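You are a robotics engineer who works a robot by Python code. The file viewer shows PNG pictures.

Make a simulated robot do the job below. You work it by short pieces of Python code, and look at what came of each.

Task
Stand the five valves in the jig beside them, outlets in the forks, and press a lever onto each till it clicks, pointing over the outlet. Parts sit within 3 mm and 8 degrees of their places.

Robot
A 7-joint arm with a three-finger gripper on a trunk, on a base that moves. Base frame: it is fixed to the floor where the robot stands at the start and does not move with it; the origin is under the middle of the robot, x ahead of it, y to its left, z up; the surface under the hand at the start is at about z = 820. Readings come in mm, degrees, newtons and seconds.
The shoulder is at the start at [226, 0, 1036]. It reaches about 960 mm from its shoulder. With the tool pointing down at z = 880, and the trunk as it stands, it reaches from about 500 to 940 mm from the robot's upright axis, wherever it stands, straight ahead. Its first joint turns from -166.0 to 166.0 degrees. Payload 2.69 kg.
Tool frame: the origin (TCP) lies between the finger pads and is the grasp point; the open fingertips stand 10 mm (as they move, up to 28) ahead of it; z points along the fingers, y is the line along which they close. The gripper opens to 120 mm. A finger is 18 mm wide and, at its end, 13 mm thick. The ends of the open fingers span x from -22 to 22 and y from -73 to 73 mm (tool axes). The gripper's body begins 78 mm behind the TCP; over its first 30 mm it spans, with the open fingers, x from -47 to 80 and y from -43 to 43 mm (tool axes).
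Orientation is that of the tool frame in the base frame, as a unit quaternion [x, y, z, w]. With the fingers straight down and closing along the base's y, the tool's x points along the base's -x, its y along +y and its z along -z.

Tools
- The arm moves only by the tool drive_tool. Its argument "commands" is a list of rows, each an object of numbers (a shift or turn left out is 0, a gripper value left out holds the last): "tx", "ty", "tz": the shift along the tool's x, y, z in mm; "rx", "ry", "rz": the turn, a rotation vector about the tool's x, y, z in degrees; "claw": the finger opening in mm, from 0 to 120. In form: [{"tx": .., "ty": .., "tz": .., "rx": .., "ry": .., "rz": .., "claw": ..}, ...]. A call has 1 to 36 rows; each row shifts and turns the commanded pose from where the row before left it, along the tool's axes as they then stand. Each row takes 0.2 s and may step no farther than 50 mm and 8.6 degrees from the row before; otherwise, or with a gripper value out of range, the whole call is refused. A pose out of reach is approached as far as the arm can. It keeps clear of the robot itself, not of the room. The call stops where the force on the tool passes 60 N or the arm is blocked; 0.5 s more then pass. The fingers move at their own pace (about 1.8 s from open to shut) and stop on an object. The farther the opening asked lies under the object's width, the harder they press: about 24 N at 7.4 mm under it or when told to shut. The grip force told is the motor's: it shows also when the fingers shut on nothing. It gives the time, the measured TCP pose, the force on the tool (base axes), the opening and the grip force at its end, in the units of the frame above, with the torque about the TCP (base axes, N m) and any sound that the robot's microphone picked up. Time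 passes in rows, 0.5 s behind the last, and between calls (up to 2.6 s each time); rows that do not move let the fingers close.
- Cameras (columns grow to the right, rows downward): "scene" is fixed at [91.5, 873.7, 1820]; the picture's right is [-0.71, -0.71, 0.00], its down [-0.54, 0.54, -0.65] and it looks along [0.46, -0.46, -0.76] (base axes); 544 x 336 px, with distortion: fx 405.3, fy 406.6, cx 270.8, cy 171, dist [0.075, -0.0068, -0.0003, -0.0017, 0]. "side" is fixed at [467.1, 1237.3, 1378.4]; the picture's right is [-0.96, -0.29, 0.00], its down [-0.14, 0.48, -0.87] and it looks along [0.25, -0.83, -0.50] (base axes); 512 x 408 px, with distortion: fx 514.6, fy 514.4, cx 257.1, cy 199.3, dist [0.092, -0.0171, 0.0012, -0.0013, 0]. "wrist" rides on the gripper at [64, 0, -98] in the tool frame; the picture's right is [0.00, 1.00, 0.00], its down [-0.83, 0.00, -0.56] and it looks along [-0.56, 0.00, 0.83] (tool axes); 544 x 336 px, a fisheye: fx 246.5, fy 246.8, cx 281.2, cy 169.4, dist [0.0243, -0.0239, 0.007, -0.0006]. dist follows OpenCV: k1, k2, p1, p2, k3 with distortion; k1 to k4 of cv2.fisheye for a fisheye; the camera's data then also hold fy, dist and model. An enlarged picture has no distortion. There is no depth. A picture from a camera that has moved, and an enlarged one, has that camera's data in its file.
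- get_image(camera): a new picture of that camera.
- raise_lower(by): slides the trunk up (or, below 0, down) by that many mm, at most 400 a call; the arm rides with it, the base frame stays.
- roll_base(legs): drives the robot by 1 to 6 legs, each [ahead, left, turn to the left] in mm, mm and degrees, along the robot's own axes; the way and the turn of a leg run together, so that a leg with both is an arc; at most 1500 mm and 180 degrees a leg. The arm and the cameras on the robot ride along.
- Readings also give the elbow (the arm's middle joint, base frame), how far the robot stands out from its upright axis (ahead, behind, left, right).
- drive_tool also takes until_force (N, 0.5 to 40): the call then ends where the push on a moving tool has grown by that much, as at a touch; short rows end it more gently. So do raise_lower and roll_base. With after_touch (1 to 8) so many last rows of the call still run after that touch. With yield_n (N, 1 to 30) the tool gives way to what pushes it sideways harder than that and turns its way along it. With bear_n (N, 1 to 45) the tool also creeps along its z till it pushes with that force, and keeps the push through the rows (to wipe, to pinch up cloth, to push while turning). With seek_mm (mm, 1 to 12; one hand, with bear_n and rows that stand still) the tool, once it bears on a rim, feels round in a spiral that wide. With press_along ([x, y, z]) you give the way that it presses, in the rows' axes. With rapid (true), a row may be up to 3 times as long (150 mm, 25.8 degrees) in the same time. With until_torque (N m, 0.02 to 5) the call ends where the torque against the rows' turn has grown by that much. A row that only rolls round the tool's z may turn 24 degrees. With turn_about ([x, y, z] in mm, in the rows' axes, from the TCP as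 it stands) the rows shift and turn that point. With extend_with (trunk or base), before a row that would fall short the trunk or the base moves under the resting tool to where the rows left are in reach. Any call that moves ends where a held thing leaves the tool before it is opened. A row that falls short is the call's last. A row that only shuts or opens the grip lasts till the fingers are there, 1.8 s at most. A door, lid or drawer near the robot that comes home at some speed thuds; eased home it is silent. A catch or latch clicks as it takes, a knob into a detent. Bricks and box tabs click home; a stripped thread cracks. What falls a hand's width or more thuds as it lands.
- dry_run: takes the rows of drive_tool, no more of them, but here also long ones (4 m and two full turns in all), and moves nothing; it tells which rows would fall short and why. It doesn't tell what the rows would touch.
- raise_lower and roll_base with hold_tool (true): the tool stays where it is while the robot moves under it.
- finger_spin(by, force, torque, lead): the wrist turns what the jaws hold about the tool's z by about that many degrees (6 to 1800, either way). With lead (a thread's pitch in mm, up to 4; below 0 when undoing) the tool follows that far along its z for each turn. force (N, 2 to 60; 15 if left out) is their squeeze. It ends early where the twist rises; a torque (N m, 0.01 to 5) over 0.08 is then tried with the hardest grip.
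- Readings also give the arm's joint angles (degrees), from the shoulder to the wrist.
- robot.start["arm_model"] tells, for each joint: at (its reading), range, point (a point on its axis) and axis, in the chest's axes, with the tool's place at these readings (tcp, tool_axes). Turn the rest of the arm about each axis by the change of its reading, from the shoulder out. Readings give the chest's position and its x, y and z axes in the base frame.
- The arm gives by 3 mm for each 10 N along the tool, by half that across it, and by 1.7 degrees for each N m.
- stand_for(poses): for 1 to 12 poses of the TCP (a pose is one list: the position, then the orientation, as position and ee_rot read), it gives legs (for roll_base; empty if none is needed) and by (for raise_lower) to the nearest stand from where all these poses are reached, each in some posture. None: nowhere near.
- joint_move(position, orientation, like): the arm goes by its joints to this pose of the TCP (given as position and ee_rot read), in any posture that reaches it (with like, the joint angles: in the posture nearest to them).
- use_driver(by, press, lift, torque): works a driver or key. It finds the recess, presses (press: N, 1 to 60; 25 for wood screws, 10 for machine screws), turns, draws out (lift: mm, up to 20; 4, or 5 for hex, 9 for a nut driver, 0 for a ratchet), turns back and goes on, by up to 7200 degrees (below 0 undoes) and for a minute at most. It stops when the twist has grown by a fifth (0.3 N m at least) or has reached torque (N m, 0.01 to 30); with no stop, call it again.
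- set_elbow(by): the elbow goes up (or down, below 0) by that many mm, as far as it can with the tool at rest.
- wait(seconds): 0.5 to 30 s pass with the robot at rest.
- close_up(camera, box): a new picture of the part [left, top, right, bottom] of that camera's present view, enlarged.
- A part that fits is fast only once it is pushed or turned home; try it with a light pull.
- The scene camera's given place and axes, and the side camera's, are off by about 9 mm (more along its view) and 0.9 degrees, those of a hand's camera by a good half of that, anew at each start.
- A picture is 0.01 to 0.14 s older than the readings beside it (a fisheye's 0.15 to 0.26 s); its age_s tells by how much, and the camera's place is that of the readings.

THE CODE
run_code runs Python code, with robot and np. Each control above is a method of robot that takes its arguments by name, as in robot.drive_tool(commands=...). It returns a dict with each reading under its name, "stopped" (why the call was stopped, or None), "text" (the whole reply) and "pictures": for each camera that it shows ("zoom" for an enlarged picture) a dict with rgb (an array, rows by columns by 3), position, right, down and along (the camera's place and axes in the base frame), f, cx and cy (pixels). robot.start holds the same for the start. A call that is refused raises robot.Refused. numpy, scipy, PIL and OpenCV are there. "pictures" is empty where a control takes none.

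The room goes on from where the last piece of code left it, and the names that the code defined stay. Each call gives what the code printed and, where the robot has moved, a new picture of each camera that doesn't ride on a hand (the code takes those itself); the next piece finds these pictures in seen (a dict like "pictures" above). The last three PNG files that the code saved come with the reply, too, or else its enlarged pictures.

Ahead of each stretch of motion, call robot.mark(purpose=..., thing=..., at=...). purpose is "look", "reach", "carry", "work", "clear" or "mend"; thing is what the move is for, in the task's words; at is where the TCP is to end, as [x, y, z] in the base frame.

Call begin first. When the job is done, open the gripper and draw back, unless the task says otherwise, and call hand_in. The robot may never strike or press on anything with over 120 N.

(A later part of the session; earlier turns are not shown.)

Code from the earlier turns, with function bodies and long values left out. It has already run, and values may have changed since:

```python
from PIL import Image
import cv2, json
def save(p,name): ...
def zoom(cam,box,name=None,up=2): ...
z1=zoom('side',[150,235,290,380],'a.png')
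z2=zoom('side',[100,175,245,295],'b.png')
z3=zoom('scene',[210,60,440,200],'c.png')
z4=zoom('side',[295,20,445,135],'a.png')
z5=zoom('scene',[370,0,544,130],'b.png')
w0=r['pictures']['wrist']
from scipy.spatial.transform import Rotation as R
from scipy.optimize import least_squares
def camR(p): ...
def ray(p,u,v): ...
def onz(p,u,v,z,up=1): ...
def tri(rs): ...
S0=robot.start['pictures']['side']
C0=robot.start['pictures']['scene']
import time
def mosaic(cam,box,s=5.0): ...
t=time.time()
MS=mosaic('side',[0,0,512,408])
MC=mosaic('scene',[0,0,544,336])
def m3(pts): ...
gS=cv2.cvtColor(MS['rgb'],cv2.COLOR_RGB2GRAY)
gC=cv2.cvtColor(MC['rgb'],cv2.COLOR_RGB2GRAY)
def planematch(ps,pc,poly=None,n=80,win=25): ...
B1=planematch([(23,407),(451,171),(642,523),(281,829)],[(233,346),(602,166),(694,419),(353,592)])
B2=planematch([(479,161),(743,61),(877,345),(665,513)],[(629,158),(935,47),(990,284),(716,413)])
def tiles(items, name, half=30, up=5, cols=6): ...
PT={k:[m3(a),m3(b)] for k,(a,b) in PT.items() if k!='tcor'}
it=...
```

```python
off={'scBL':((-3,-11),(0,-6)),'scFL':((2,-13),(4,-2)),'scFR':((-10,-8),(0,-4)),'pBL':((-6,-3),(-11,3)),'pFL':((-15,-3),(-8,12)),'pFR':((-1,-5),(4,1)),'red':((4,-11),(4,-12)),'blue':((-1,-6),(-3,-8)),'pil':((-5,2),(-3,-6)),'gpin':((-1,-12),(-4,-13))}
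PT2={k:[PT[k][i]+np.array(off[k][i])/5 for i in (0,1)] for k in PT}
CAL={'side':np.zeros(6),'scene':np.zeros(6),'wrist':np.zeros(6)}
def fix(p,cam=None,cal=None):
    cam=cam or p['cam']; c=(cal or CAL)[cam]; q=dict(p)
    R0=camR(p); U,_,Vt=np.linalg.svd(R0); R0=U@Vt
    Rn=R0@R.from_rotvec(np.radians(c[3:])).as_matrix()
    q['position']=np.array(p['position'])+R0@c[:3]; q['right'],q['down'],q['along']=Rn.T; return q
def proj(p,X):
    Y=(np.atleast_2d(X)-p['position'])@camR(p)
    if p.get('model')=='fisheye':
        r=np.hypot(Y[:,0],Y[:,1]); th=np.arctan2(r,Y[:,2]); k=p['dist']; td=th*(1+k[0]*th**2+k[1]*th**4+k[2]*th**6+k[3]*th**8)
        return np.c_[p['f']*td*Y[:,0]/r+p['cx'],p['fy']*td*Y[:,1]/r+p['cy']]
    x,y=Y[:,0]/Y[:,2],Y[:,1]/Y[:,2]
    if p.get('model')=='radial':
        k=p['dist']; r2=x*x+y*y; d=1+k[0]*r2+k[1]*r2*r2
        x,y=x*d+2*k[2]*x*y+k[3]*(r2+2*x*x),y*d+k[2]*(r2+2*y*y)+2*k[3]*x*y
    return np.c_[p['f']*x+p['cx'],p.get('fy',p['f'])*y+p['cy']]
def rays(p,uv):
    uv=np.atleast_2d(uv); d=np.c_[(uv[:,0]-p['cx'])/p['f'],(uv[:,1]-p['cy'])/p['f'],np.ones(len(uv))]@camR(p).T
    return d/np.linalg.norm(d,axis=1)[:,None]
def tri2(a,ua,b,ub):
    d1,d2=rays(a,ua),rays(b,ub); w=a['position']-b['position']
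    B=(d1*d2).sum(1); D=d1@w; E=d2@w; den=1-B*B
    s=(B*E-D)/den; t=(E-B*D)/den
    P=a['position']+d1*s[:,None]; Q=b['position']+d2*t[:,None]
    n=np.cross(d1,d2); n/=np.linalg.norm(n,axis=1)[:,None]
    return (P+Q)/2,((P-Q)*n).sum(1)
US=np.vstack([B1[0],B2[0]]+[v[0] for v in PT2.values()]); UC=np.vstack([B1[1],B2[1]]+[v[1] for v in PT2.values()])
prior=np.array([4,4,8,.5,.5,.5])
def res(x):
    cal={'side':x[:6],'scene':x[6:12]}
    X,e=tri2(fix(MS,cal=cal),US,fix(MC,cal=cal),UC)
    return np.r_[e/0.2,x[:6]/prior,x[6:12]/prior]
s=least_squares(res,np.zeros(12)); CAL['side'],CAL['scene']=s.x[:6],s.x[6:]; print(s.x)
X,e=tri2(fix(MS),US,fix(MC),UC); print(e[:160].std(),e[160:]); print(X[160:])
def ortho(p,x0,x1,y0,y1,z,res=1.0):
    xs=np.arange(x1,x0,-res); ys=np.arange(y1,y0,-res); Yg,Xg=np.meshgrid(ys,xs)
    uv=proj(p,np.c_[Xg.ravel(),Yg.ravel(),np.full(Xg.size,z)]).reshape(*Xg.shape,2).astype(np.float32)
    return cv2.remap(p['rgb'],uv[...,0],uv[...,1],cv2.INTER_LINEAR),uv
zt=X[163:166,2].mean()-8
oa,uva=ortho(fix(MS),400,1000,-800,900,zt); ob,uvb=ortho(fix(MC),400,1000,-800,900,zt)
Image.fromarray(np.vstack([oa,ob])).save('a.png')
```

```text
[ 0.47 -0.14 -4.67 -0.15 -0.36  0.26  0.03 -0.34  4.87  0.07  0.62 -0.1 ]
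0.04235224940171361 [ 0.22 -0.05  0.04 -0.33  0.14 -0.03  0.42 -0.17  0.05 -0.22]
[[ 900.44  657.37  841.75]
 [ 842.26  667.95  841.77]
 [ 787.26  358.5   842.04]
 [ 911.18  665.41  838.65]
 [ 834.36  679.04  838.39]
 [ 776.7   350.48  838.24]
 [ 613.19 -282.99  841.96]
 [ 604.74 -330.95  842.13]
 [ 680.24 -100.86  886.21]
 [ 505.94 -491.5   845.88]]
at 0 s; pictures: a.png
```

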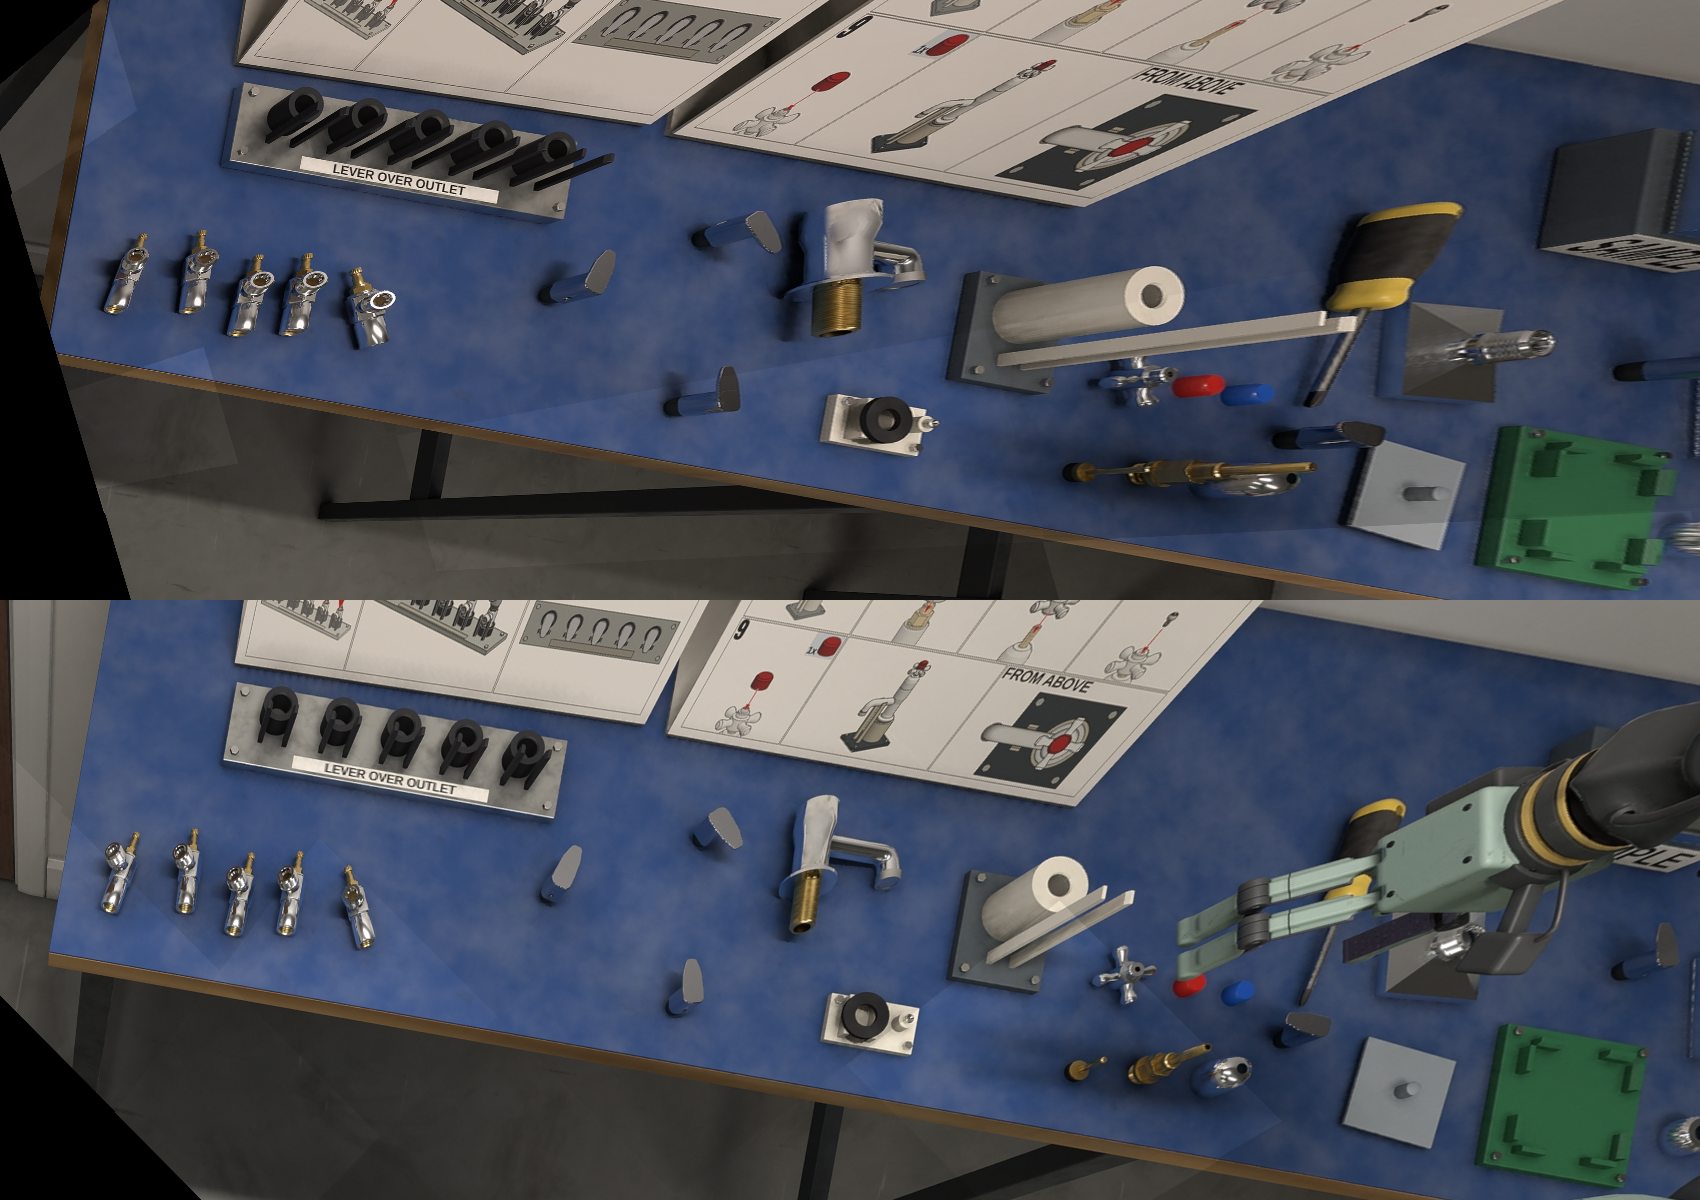

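```python
def bp(im):
    g=np.log(im[...,:].astype(np.float32).sum(2)+1); return cv2.GaussianBlur(g,(0,0),1.5)-cv2.GaussianBlur(g,(0,0),7)
zt=828.
oa,uva=ortho(fix(MS),400,1000,-800,900,zt); ob,uvb=ortho(fix(MC),400,1000,-800,900,zt)
def blue(im): 
    im=im.astype(int); return (im[...,2]>im[...,0]*1.4)&(im[...,2]>60)
mk=cv2.erode((blue(oa)&blue(ob)).astype(np.uint8),np.ones((65,65)))
A,Bm=bp(oa),bp(ob); TS=[];TC=[]
for i in range(40,560,15):
    for j in range(40,1660,15):
        if mk[i,j]:
            r=cv2.matchTemplate(A[i-30:i+31,j-30:j+31],Bm[i-22:i+23,j-22:j+23],cv2.TM_CCOEFF_NORMED); _,mx,_,(a,b)=cv2.minMaxLoc(r)
            if mx>0.9 and 0<a<16 and 0<b<16:
                da=a-8+.5*(r[b,a-1]-r[b,a+1])/(r[b,a-1]-2*mx+r[b,a+1]); db=b-8+.5*(r[b-1,a]-r[b+1,a])/(r[b-1,a]-2*mx+r[b+1,a])
                TC.append(uvb[i,j]); TS.append(proj(fix(MS),[1000-i-db,900-j-da,zt])[0])
TS,TC=np.array(TS),np.array(TC); Xt,e=tri2(fix(MS),TS,fix(MC),TC)
c=np.linalg.lstsq(np.c_[Xt[:,0]-750,Xt[:,1]-500,np.ones(len(Xt))],Xt[:,2],rcond=None)
print(len(TS),e.std(),c[0]*[1000,1000,1],np.sqrt(c[1]/len(TS)),Xt.min(0),Xt.max(0))
h1=zoom('side',[355,0,440,68],'a.png'); h2=zoom('scene',[350,40,460,108],'b.png')
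wz=zoom('wrist',[30,50,330,235],'c.png'); print({k:v for k,v in wz.items() if k!='rgb'})
```

```text
197 0.1673869099595768 [  4.59  -2.15 829.08] [0.18] [ 524.18 -574.5   828.43] [958.65 785.12 832.16]
{'position': array([ 457.1, -111.4, 1156.1]), 'right': array([-0.,  1., -0.]), 'down': array([0.83, 0.  , 0.56]), 'along': array([ 0.56,  0.  , -0.83]), 'f': 210.7, 'cx': 451.8, 'cy': 451.8, 'age_s': 0.188}
at 0 s; pictures: a.png, b.png, c.png
```

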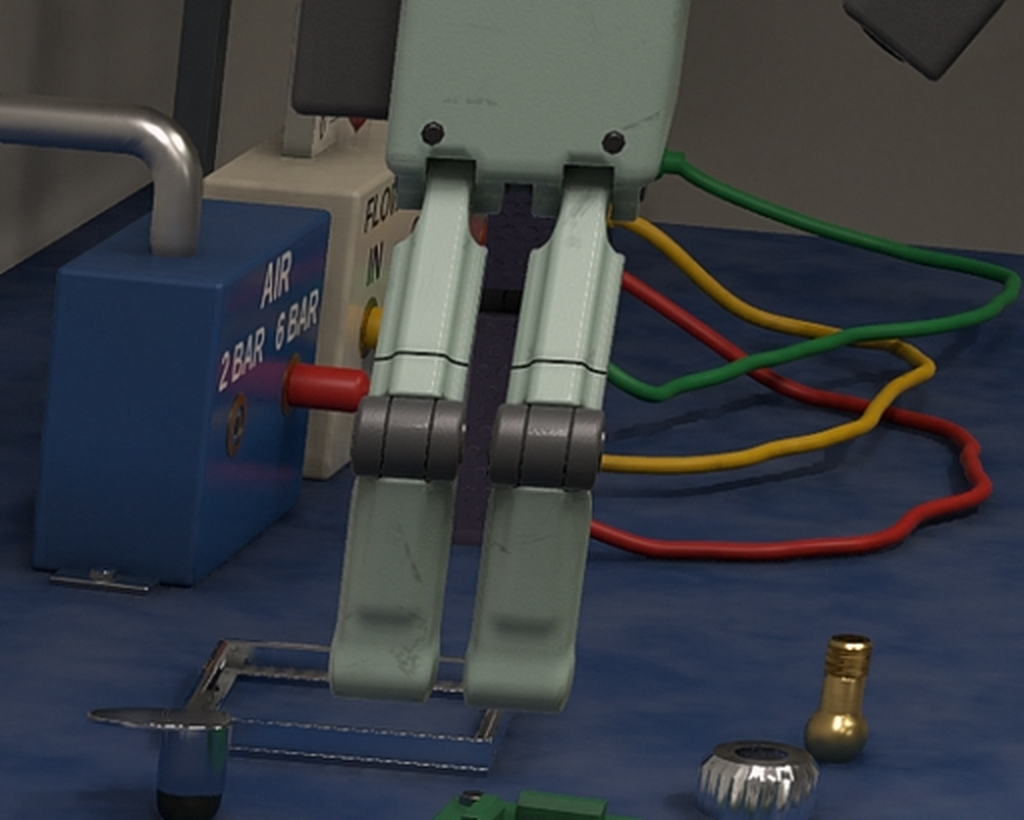

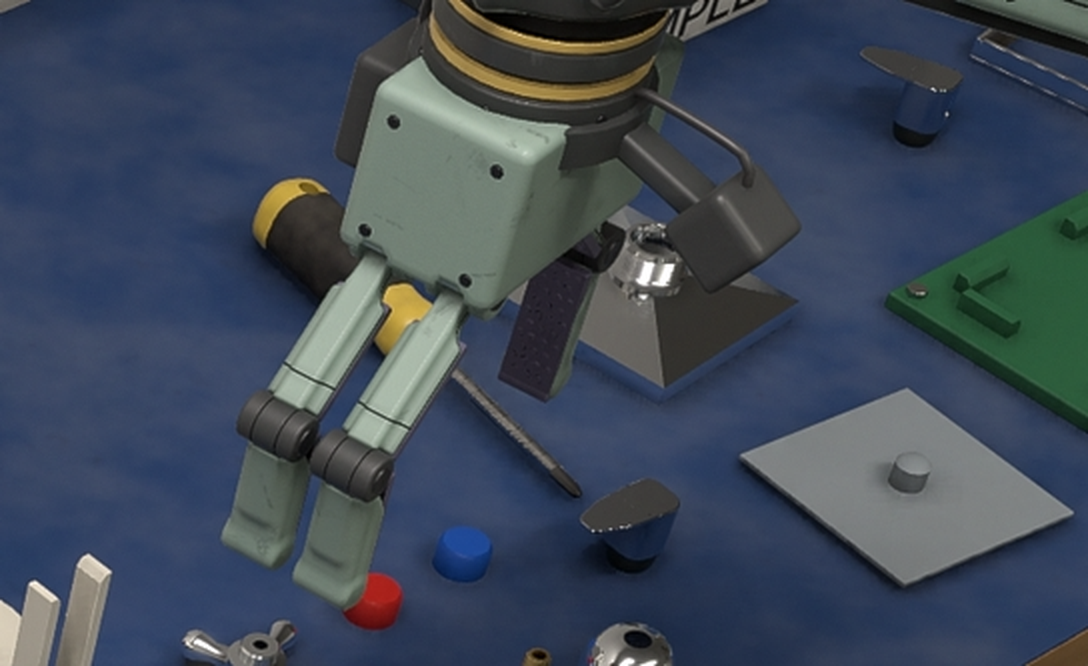

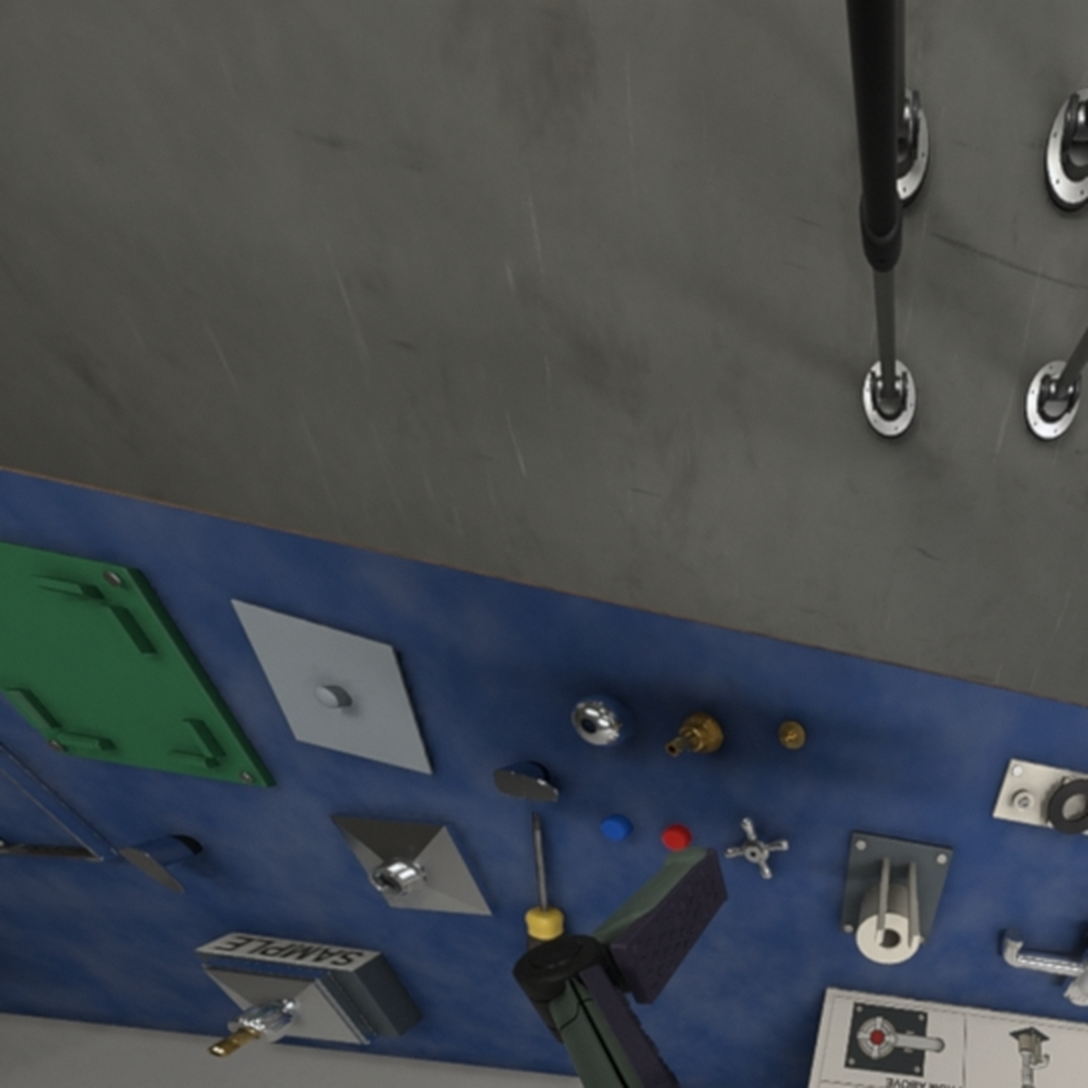

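```python
def u2(p,up=2): return (np.array(p,float)+.5)/up-.5
h1['cam']='side';h2['cam']='scene'
def pose(r): return np.array(r['position'],float),R.from_quat(r['ee_rot']).as_matrix()
P0,R0=pose(robot.start)
Xh,e=tri2(fix(h1),u2([(432,132),(614,142),(383,697),(517,709)]),fix(h2),u2([(365,230),(465,280),(250,556),(323,598)]))
print((Xh-P0)@R0,e, robot.start['ee_rot'])
def zoom(cam,box,name=None,up=2):
    r=robot.close_up(camera=cam,box=[int(round(b)) for b in box]); p=r['pictures']['zoom']; p['cam']=cam
    if name:
        im=Image.fromarray(p['rgb']); im=im.resize((im.width*up,im.height*up),Image.LANCZOS); im.save(name)
    return p
def wrist():
    p=robot.get_image(camera='wrist')['pictures']['wrist']; p['cam']='wrist'; return p
S0['cam']='side';C0['cam']='scene';w0['cam']='wrist'
def zat(cam,X,s=6,name=None,up=2,base=None):
    P=base or {'side':S0,'scene':C0}.get(cam) or wrist()
    u,v=proj(fix(P),X)[0]; H,W=P['rgb'].shape[:2]; w,h=W/s,H/s
    if cam=='wrist': h=w=min(W/s,H)
    l=np.clip(u-w/2,0,W-w); t=np.clip(v-h/2,0,H-h)
    return zoom(cam,[l,t,l+w,t+h],name,up)
XP=dict(zip(PT2.keys(),X[160:]))
WZ={k:zat('wrist',XP[k],8,base=w0) for k in ['red','blue','pil','gpin','scFR','scFL']}
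tiles([(p['rgb'],*proj(p,XP[k])[0],k) for k,p in WZ.items()],'a.png',125,2,3)
for k,p in WZ.items(): print(k,p['f'],p['rgb'].shape)
```

```text
[[-17.5   67.26 -95.9 ]
 [ 16.    67.3  -95.75]
 [-13.16  94.42   3.75]
 [ 12.54  93.77   4.65]] [-0.1  -0.44 -0.98 -0.25] [0.0, 1.0, 0.001, 0.0]
red 1506.5 (544, 544, 3)
blue 1310.1 (544, 544, 3)
pil 1923.7 (544, 544, 3)
gpin 283.8 (544, 544, 3)
scFR 821.4 (544, 544, 3)
scFL 587.4 (544, 544, 3)
at 0 s; pictures: a.png
```

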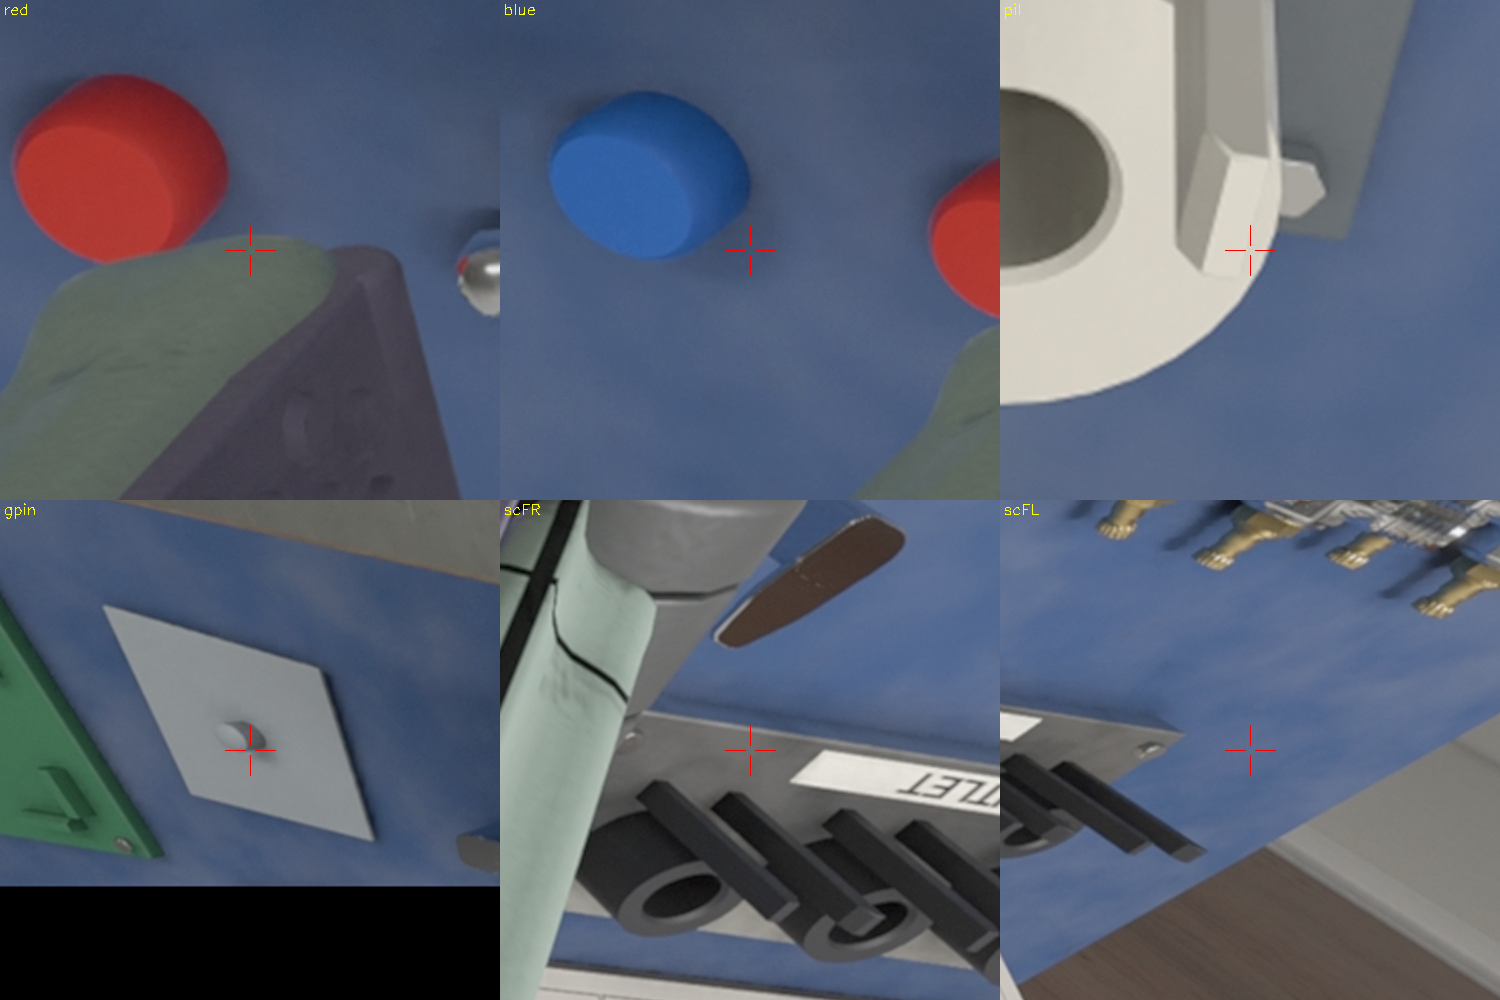

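```python
OBS=[]  # (pic, uv, name, poseid, sigma_px)
POSES={0:(P0,R0)}
def lite(p): return {k:v for k,v in p.items() if k!='rgb'}
def add(p,uv,name,pid=0,sg=1.0): OBS.append((lite(p),np.array(uv,float),name,pid,sg))
for k,v in PT2.items(): add(MS,v[0],k,0,.7); add(MC,v[1],k,0,.7)
for k,o in {'red':(-155,-55),'blue':(-129,-52),'gpin':(-19,-13),'scFR':(-119,-12),'scFL':(-100,2)}.items(): add(WZ[k],proj(WZ[k],XP[k])[0]+np.array(o)/2,k,0,1.5)
for k,a,b,sg in [('h_s1',(432,132),(365,230),.7),('h_s2',(614,142),(465,280),.7),('h_tA',(383,697),(250,556),2),('h_tB',(517,709),(323,598),2)]:
    add(h1,u2(a),k,0,sg); add(h2,u2(b),k,0,sg)
XP.update({'h_s1':np.array([-17,45,-92.]),'h_s2':np.array([17,45,-92.]),'h_tA':np.array([-13,72,9.]),'h_tB':np.array([13,72,9.])})
USb=np.vstack([B1[0][::4],B2[0][::4]]);UCb=np.vstack([B1[1][::4],B2[1][::4]])
EXTRA=[lambda X,zt:[(X['h_s1'][0]+X['h_s2'][0])/.3,(X['h_s1'][1]-X['h_s2'][1])/.3,(X['h_s1'][2]-X['h_s2'][2])/.3,(X['h_tA'][0]+X['h_tB'][0])/.5]+[(X[k][1]-71.5)/2 for k in('h_tA','h_tB')]+[(X[k][2]-9)/2 for k in('h_tA','h_tB')]+[(zt-820)/4]]
ZT=828.
def bundle(verbose=True,sp=.5,sr=.1):
    global ZT,DP
    names=sorted({o[2] for o in OBS}); pids=sorted(POSES)
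    x0=np.r_[CAL['side'],CAL['scene'],CAL['wrist'],ZT,np.concatenate([XP[n] for n in names]),np.zeros(6*len(pids))]
    def unpack(x):
        return {'side':x[:6],'scene':x[6:12],'wrist':x[12:18]},x[18],{n:x[19+3*i:22+3*i] for i,n in enumerate(names)},{p:x[19+3*len(names)+6*i:][:6] for i,p in enumerate(pids)}
    pre=[]
    for p,uv,n,pid,sg in OBS:
        U,_,Vt=np.linalg.svd(camR(p)); pre.append(U@Vt)
    def f(x,show=False):
        cal,zt,X,dp=unpack(x); r=[]
        Rc={k:R.from_rotvec(np.radians(v[3:])).as_matrix() for k,v in cal.items()}; Rd={k:R.from_rotvec(np.radians(v[3:])).as_matrix() for k,v in dp.items()}
        for (p,uv,n,pid,sg),Rp in zip(OBS,pre):
            Y=X[n]; Pp,Rr=POSES[pid]; hand=n.startswith('h_')
            if hand: Y=Pp+Rr@Y
            if hand and p['cam']!='wrist': Y=Pp+dp[pid][:3]+Rd[pid]@(Y-Pp)
            if not hand and p['cam']=='wrist': Y=Pp+Rd[pid].T@(Y-Pp-dp[pid][:3])
            Y=Rc[p['cam']].T@(Rp.T@(Y-p['position'])-cal[p['cam']][:3])
            d=np.array([p['f']*Y[0]/Y[2]+p['cx'],p['f']*Y[1]/Y[2]+p['cy']])-uv
            if show and np.abs(d/sg).max()>2: print('  big',p['cam'],n,pid,d)
            r.append(d/sg)
        a,b=fix(MS,cal=cal),fix(MC,cal=cal)
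        _,e=tri2(a,USb,b,UCb); Xt,et=tri2(a,TS[::4],b,TC[::4])
        return np.concatenate(r+[e/.15,et/.3,(Xt[:,2]-zt)/.35,x[:6]/[6,6,10,.6,.6,.6],x[6:12]/[6,6,10,.6,.6,.6],x[12:18]/[3,3,5,.35,.35,.35]]+[np.array(g(X,zt)) for g in EXTRA]+[v/[sp,sp,sp,sr,sr,sr] for v in dp.values()])
    s=least_squares(f,x0,x_scale='jac'); cal,ZT,X,DP=unpack(s.x); CAL.update(cal); XP.update(X); f(s.x,True)
    sd=np.sqrt(np.diag(np.linalg.inv(s.jac.T@s.jac)))
    if verbose: print('cost',s.cost,CAL,'\nZT',ZT,sd[18],'wrist sd',sd[12:18],'scFL',X['scFL'],unpack(sd)[2]['scFL'])
bundle(); print(XP)
```

```text
cost 24.161693105994893 {'side': array([-3.64, -3.44, -2.5 , -0.31, -0.06,  0.24]), 'scene': array([ 4.87, -8.33,  0.77, -0.09,  0.87,  0.06]), 'wrist': array([-0.32,  0.78, -6.65,  0.02,  0.01, -0.36])} 
ZT 820.0559871566409 1.8111576311765474 wrist sd [2.1  1.92 1.56 0.27 0.17 0.17] scFL [848.67 656.14 832.75] [2.58 3.86 1.87]
{'scBL': array([907.67, 645.23, 832.64]), 'scFL': array([848.67, 656.14, 832.75]), 'scFR': array([791.21, 342.54, 832.99]), 'pBL': array([918.47, 653.36, 829.4 ]), 'pFL': array([840.6 , 667.58, 829.54]), 'pFR': array([780.6 , 334.22, 828.99]), 'red': array([ 611.99, -309.19,  831.96]), 'blue': array([ 603.16, -358.2 ,  831.91]), 'pil': array([ 680.93, -124.15,  877.11]), 'gpin': array([ 501.99, -520.41,  835.95]), 'h_s1': array([-17.06,  45.41, -91.75]), 'h_s2': array([ 16.98,  45.45, -91.69]), 'h_tA': array([-12.93,  72.03,   9.77]), 'h_tB': array([13.15, 71.98, 10.28])}
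at 0 s; pictures: none, as the robot has not moved
```

```python
def jigframe():
    global JO,JU,JS,JA
    JS=XP['scFL']-XP['scFR']; JS[2]=0; JS/=np.linalg.norm(JS); JU=np.array([JS[1],-JS[0],0]); JO=(XP['scBL']+XP['scFR'])/2; JO[2]=0; JA=np.degrees(np.arctan2(JU[1],JU[0]))
jigframe(); print(JO,JU,JA)
EZ=np.array([0,0,1.])
def J(u,s,z): return JO+u*JU+s*JS+z*EZ
def toJ(X): X=np.array(X)-JO; return np.stack([X@JU,X@JS,X[...,2]],-1)
def show(p,name,up=3,g=.6,pts=(),lines=(),crop=None):
    im=cv2.resize(p['rgb'],None,fx=up,fy=up,interpolation=cv2.INTER_CUBIC); im=(255*(im/255.)**g).astype(np.uint8); q=fix(p)
    for L in lines:
        uv=(proj(q,L)+.5)*up-.5; cv2.polylines(im,[np.round(uv*16).astype(np.int32)],False,(0,255,0),1,cv2.LINE_AA,4)
    for X_ in pts:
        uv=(proj(q,X_)[0]+.5)*up-.5; cv2.drawMarker(im,tuple(int(round(a)) for a in uv),(255,0,0),0,14,1)
    if name: Image.fromarray(im).save(name)
    return im
ja=zat('side',J(5,100,850)); jb=zat('scene',J(5,100,850)); show(ja,'a.png',3,.5); show(jb,'b.png',3,.5);
```

```text
[849.44 493.89   0.  ] [ 0.98 -0.18  0.  ] -10.38335575547686
at 0 s; pictures: a.png, b.png
```

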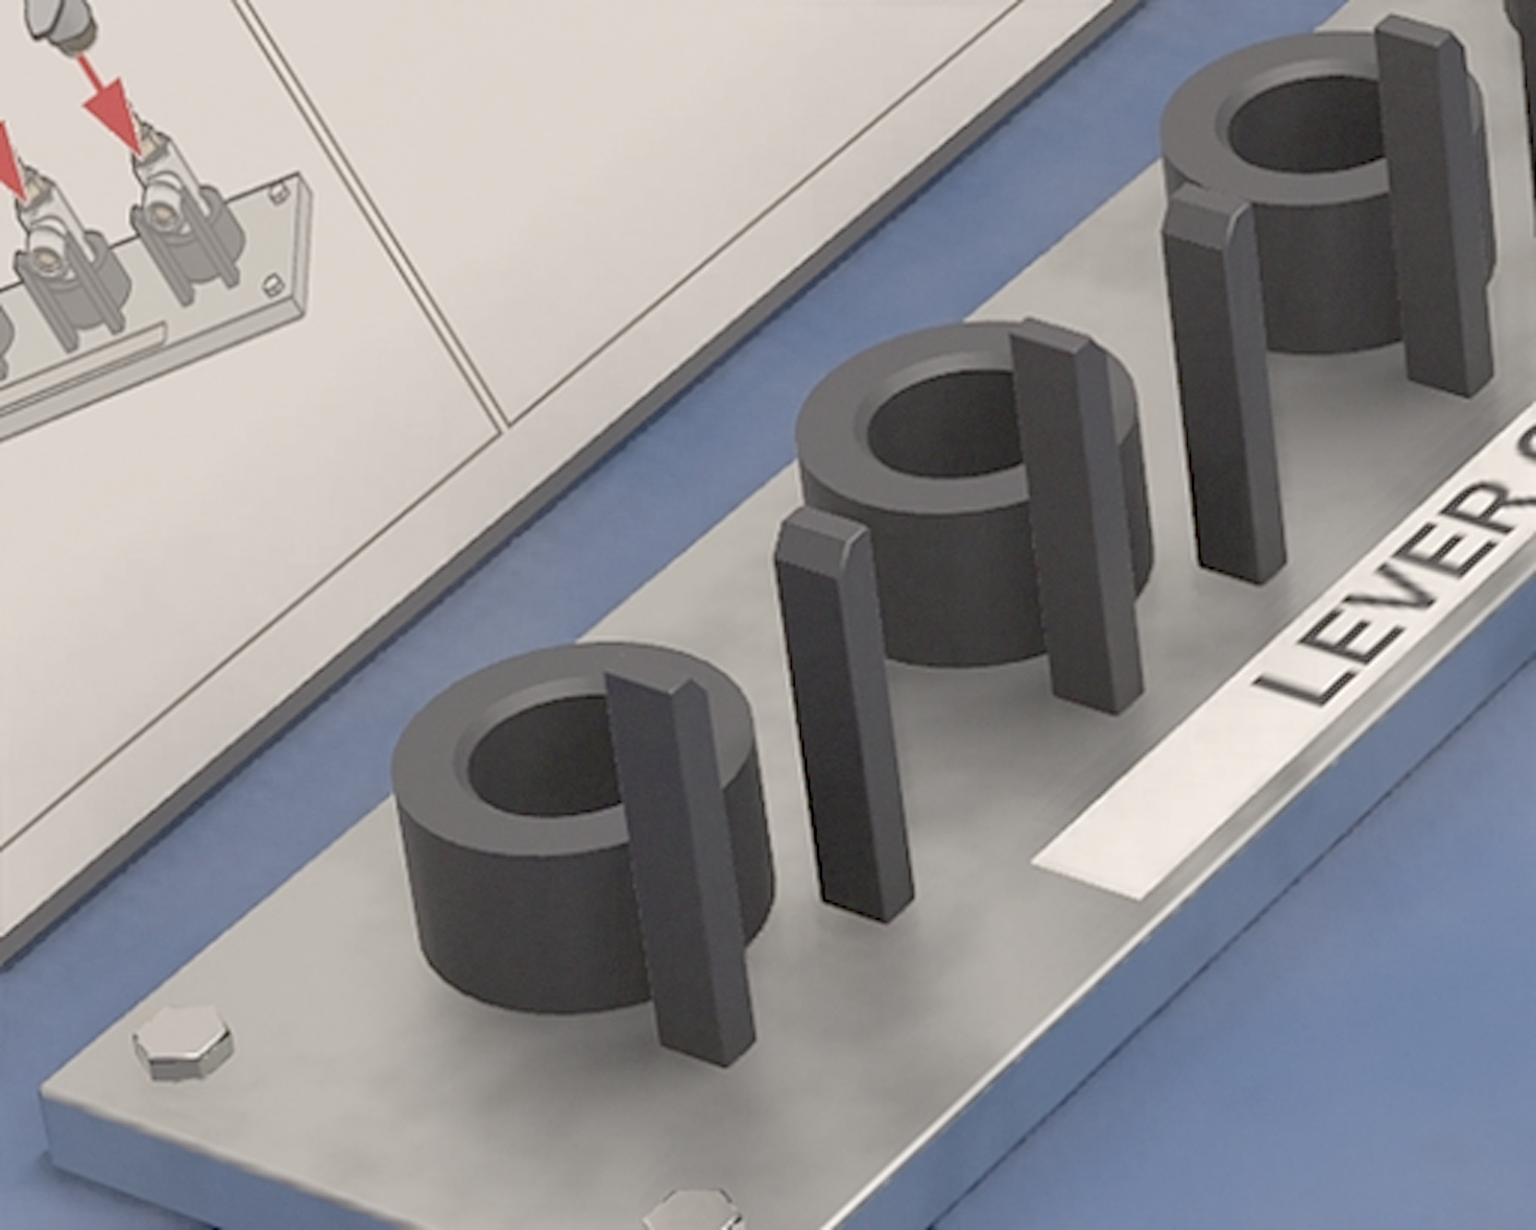

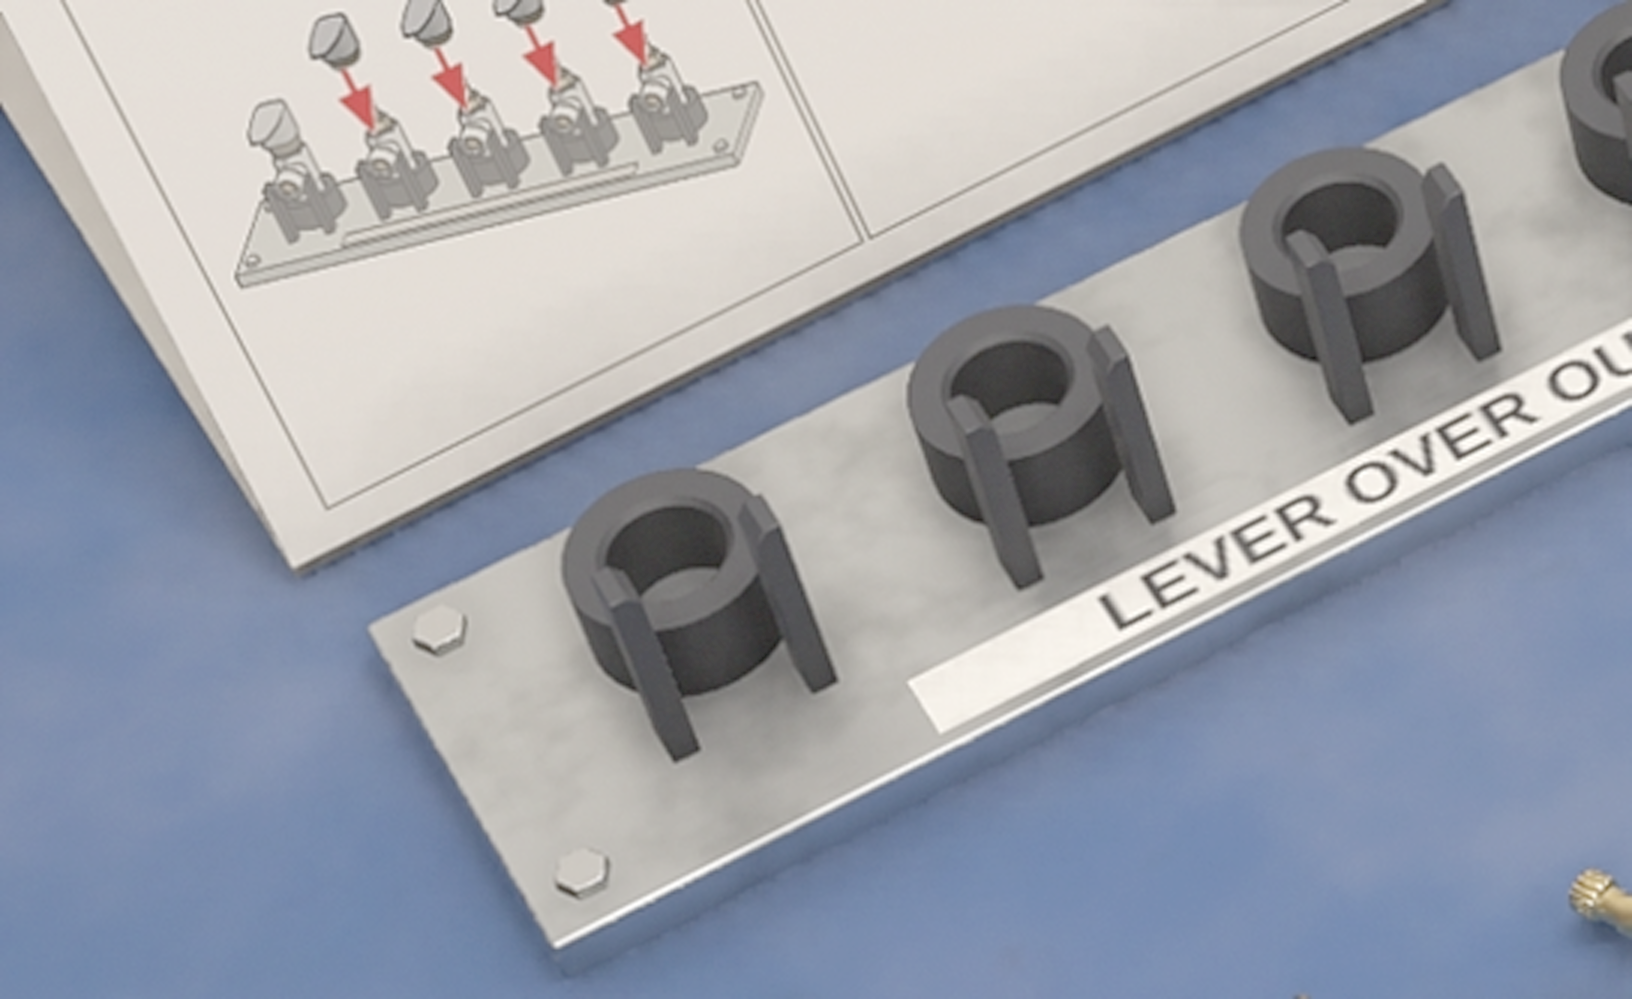

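```python
def T(a,ua,b,ub,up=3):
    X,e=tri2(fix(a),u2(ua,up),fix(b),u2(ub,up)); return X,e
def Z(p,uv,z,up=3):
    q=fix(p); d=rays(q,u2(uv,up)); return q['position']+d*((z-q['position'][2])/d[:,2])[:,None]
X_,e=T(ja,[(572,748),(967,417),(1321,117),(673,696),(606,673),(727,1067),(886,922),(866,526),(1031,862)],jb,[(665,553),(1010,388),(1340,228),(612,606),(595,573),(676,762),(814,692),(778,524),(906,682)])
print(np.c_[toJ(X_),e]); zs=X_[0,2]
print('outer',toJ(Z(ja,[(391,770),(753,730)],zs)),'inner',toJ(Z(ja,[(469,772),(560,816)],zs-1.5)),'chamf',toJ(Z(ja,[(453,760)],zs)))
print('post feet',toJ(Z(ja,[(662,1043),(727,1067),(755,1041),(823,901),(886,922),(914,898)],X_[5,2])))
va=zat('side',[715,640,835]); vb=zat('scene',[720,670,835]); show(va,'a.png',3,.7); show(vb,'b.png',3,.7);
```

```text
[[  9.33 124.13 848.91   0.56]
 [  9.11  62.2  848.78   0.85]
 [  9.1    0.49 848.87   1.07]
 [-16.81 138.01 873.21  -0.32]
 [ -8.71 137.58 872.85  -0.32]
 [-16.88 138.03 830.09  -0.12]
 [-16.7  113.44 830.13  -0.18]
 [-17.23 109.44 874.17  -0.07]
 [-24.01 100.09 830.73  -0.17]]
outer [[ 22.86 134.51 848.91]
 [ -3.92 113.9  848.91]] inner [[ 17.5  129.91 847.41]
 [  5.35 131.49 847.41]] chamf [[ 18.62 130.6  848.91]]
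post feet [[ -9.23 137.95 830.09]
 [-16.95 138.06 830.09]
 [-16.88 133.75 830.09]
 [ -9.35 113.53 830.09]
 [-16.78 113.44 830.09]
 [-16.9  109.19 830.09]]
at 0 s; pictures: a.png, b.png
```

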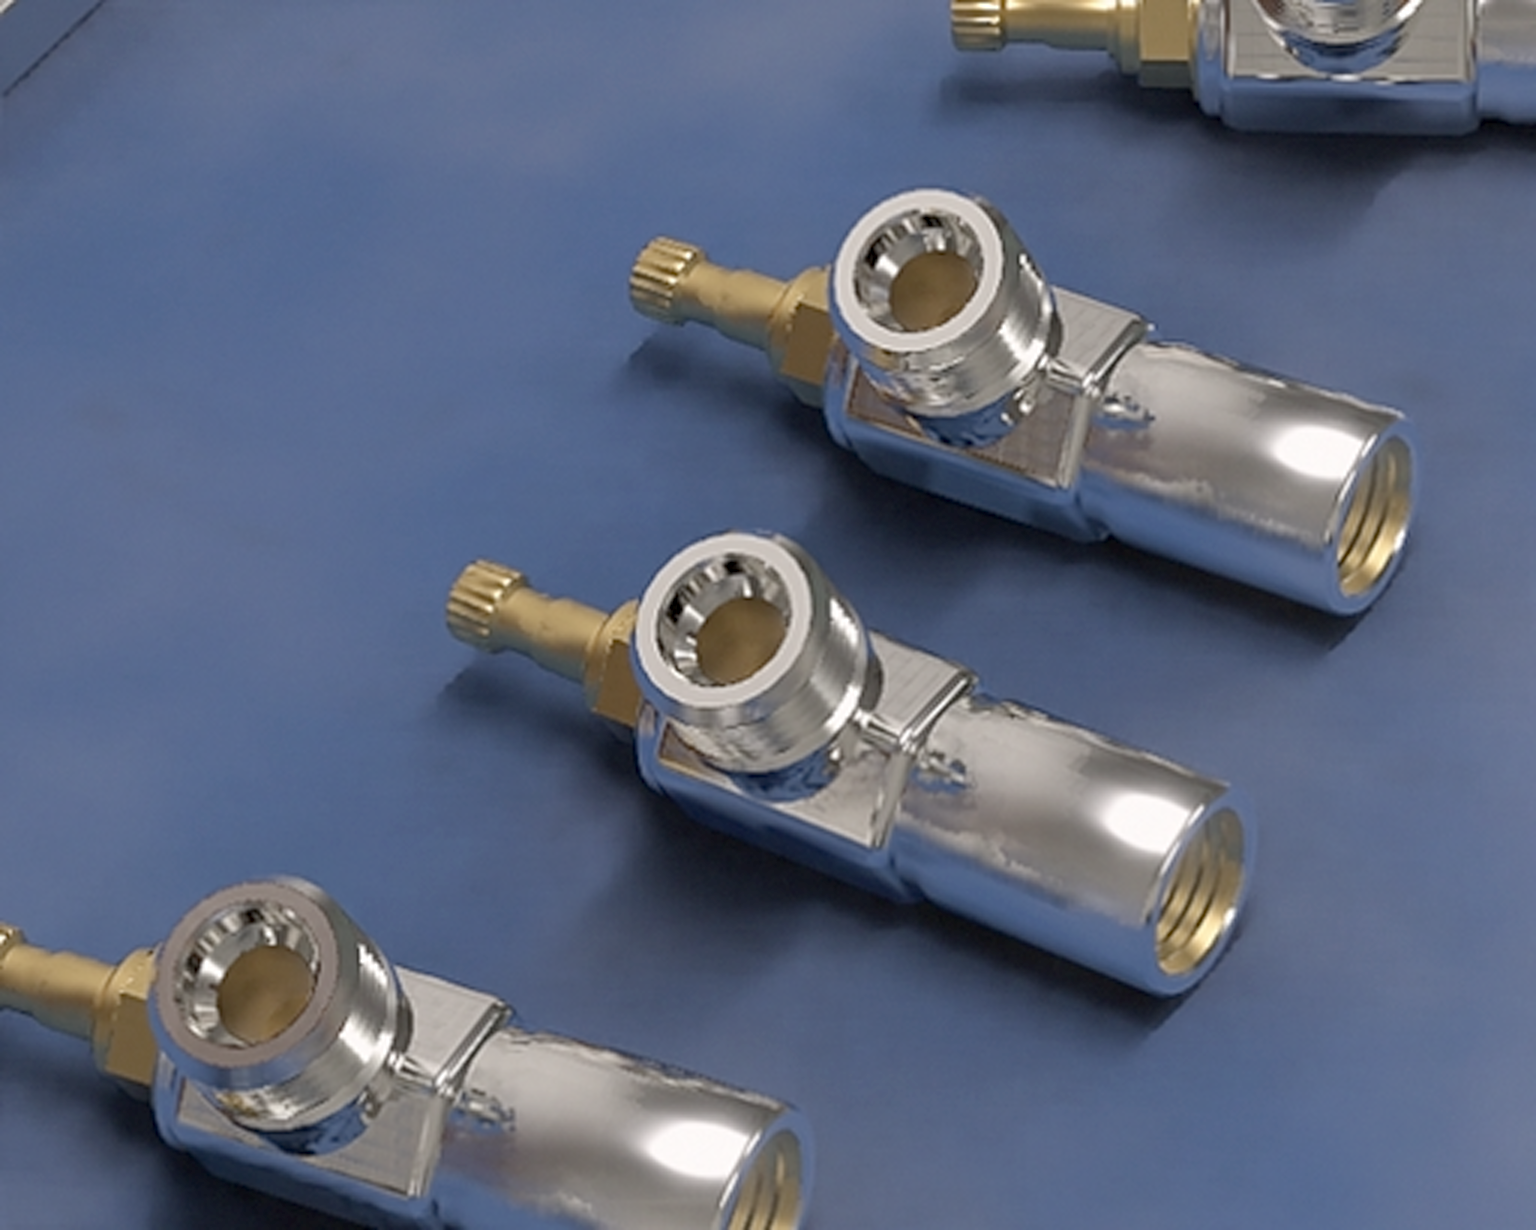

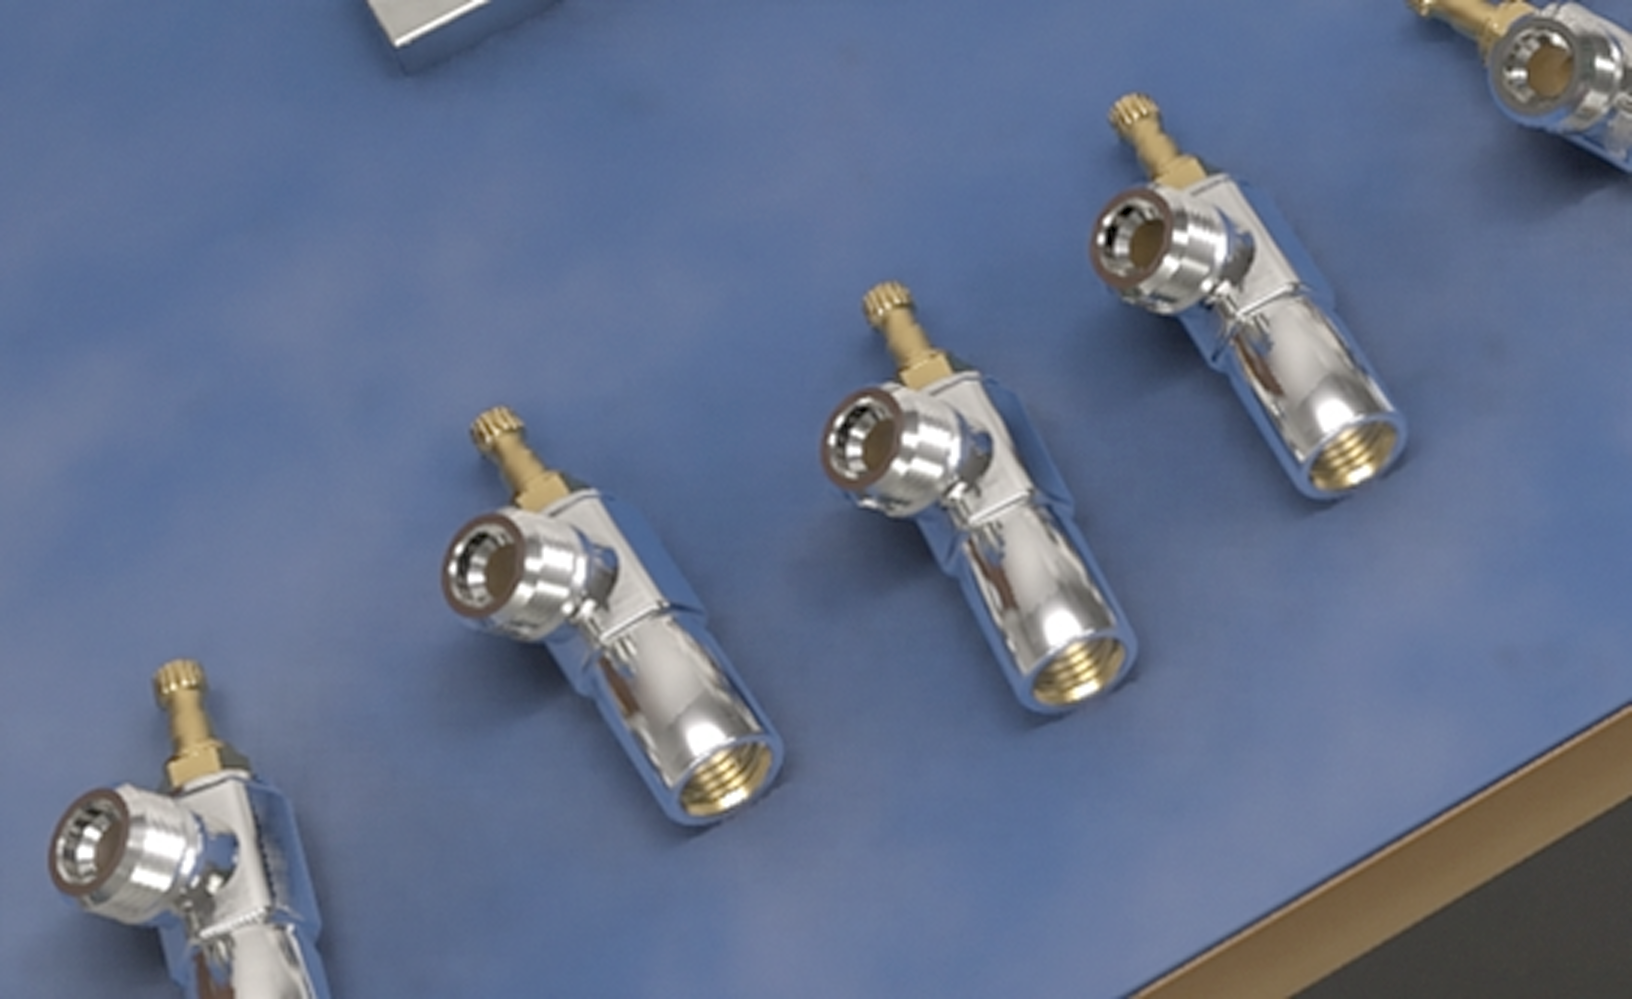

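```python
X_,e=T(va,[(1200,891),(724,620),(483,603),(1373,516),(918,268),(667,279)],vb,[(1079,671),(860,438),(887,302),(1353,456),(1133,238),(1134,116)])
print(np.c_[X_,e])
def circ(c,n,r,k=40):
    n=np.array(n,float); n/=np.linalg.norm(n); a=np.cross(n,[.3,.2,.9]); a/=np.linalg.norm(a); b=np.cross(n,a); t=np.linspace(0,2*np.pi,k+1)
    return np.array(c)+r*(np.outer(np.cos(t),a)+np.outer(np.sin(t),b))
def unit(v): v=np.array(v,float); return v/np.linalg.norm(v)
VV=[]
for i in (0,3):
    o,q,s_=X_[i:i+3]; h=unit(s_-o); hh=(q-o)@h; rr=q-o-hh*h
    print('len to spline mid',np.linalg.norm(s_-o),'outlet h',hh,'r',np.linalg.norm(rr),'tilt',np.degrees(np.arccos(unit(rr)[2])),'axis',h); VV.append((o,h,unit(rr)))
VD=dict(ri=9.5,h1=29.5,h2=53,rc=11.3,ho=43.5,ro=9.3,r1=16,r2=24,r3=29,hs=80)
def valvelines(o,h,r):
    w=np.cross(h,r); D=VD; L=[circ(o,h,D['ri']),circ(o+h*D['h1'],h,D['ri']),circ(o+h*D['hs'],h,3.8),circ(o+h*(D['hs']-5),h,3.8)]
    hx=np.array([D['rc']*(np.cos(t)*r+np.sin(t)*w) for t in np.radians(np.arange(0,361,60))])
    L+=[o+h*D['h1']+hx,o+h*D['h2']+hx]
    L+=[circ(o+h*D['ho']+r*D['r1'],r,D['ro']),circ(o+h*D['ho']+r*D['r2'],r,D['ro']),circ(o+h*D['ho']+r*D['r3'],r,8)]
    return L
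L=valvelines(*VV[0])+valvelines(*VV[1])
show(va,'a.png',3,.8,lines=L); show(vb,'b.png',3,.8,lines=L);
```

```text
[[668.38 657.91 830.01   0.19]
 [710.12 662.55 854.62  -0.22]
 [743.18 639.85 830.13  -0.24]
 [668.69 605.12 829.95   0.19]
 [710.1  611.46 854.33   0.35]
 [743.73 591.12 830.32  -0.14]]
len to spline mid 76.94457026631736 outlet h 39.526103899010245 r 28.414764971410904 tilt 30.249403533403054 axis [ 0.97 -0.23  0.  ]
len to spline mid 76.32970840470304 outlet h 39.65632383415277 r 27.85548817358178 tilt 29.74502782403403 axis [ 0.98 -0.18  0.  ]
at 0 s; pictures: a.png, b.png
```

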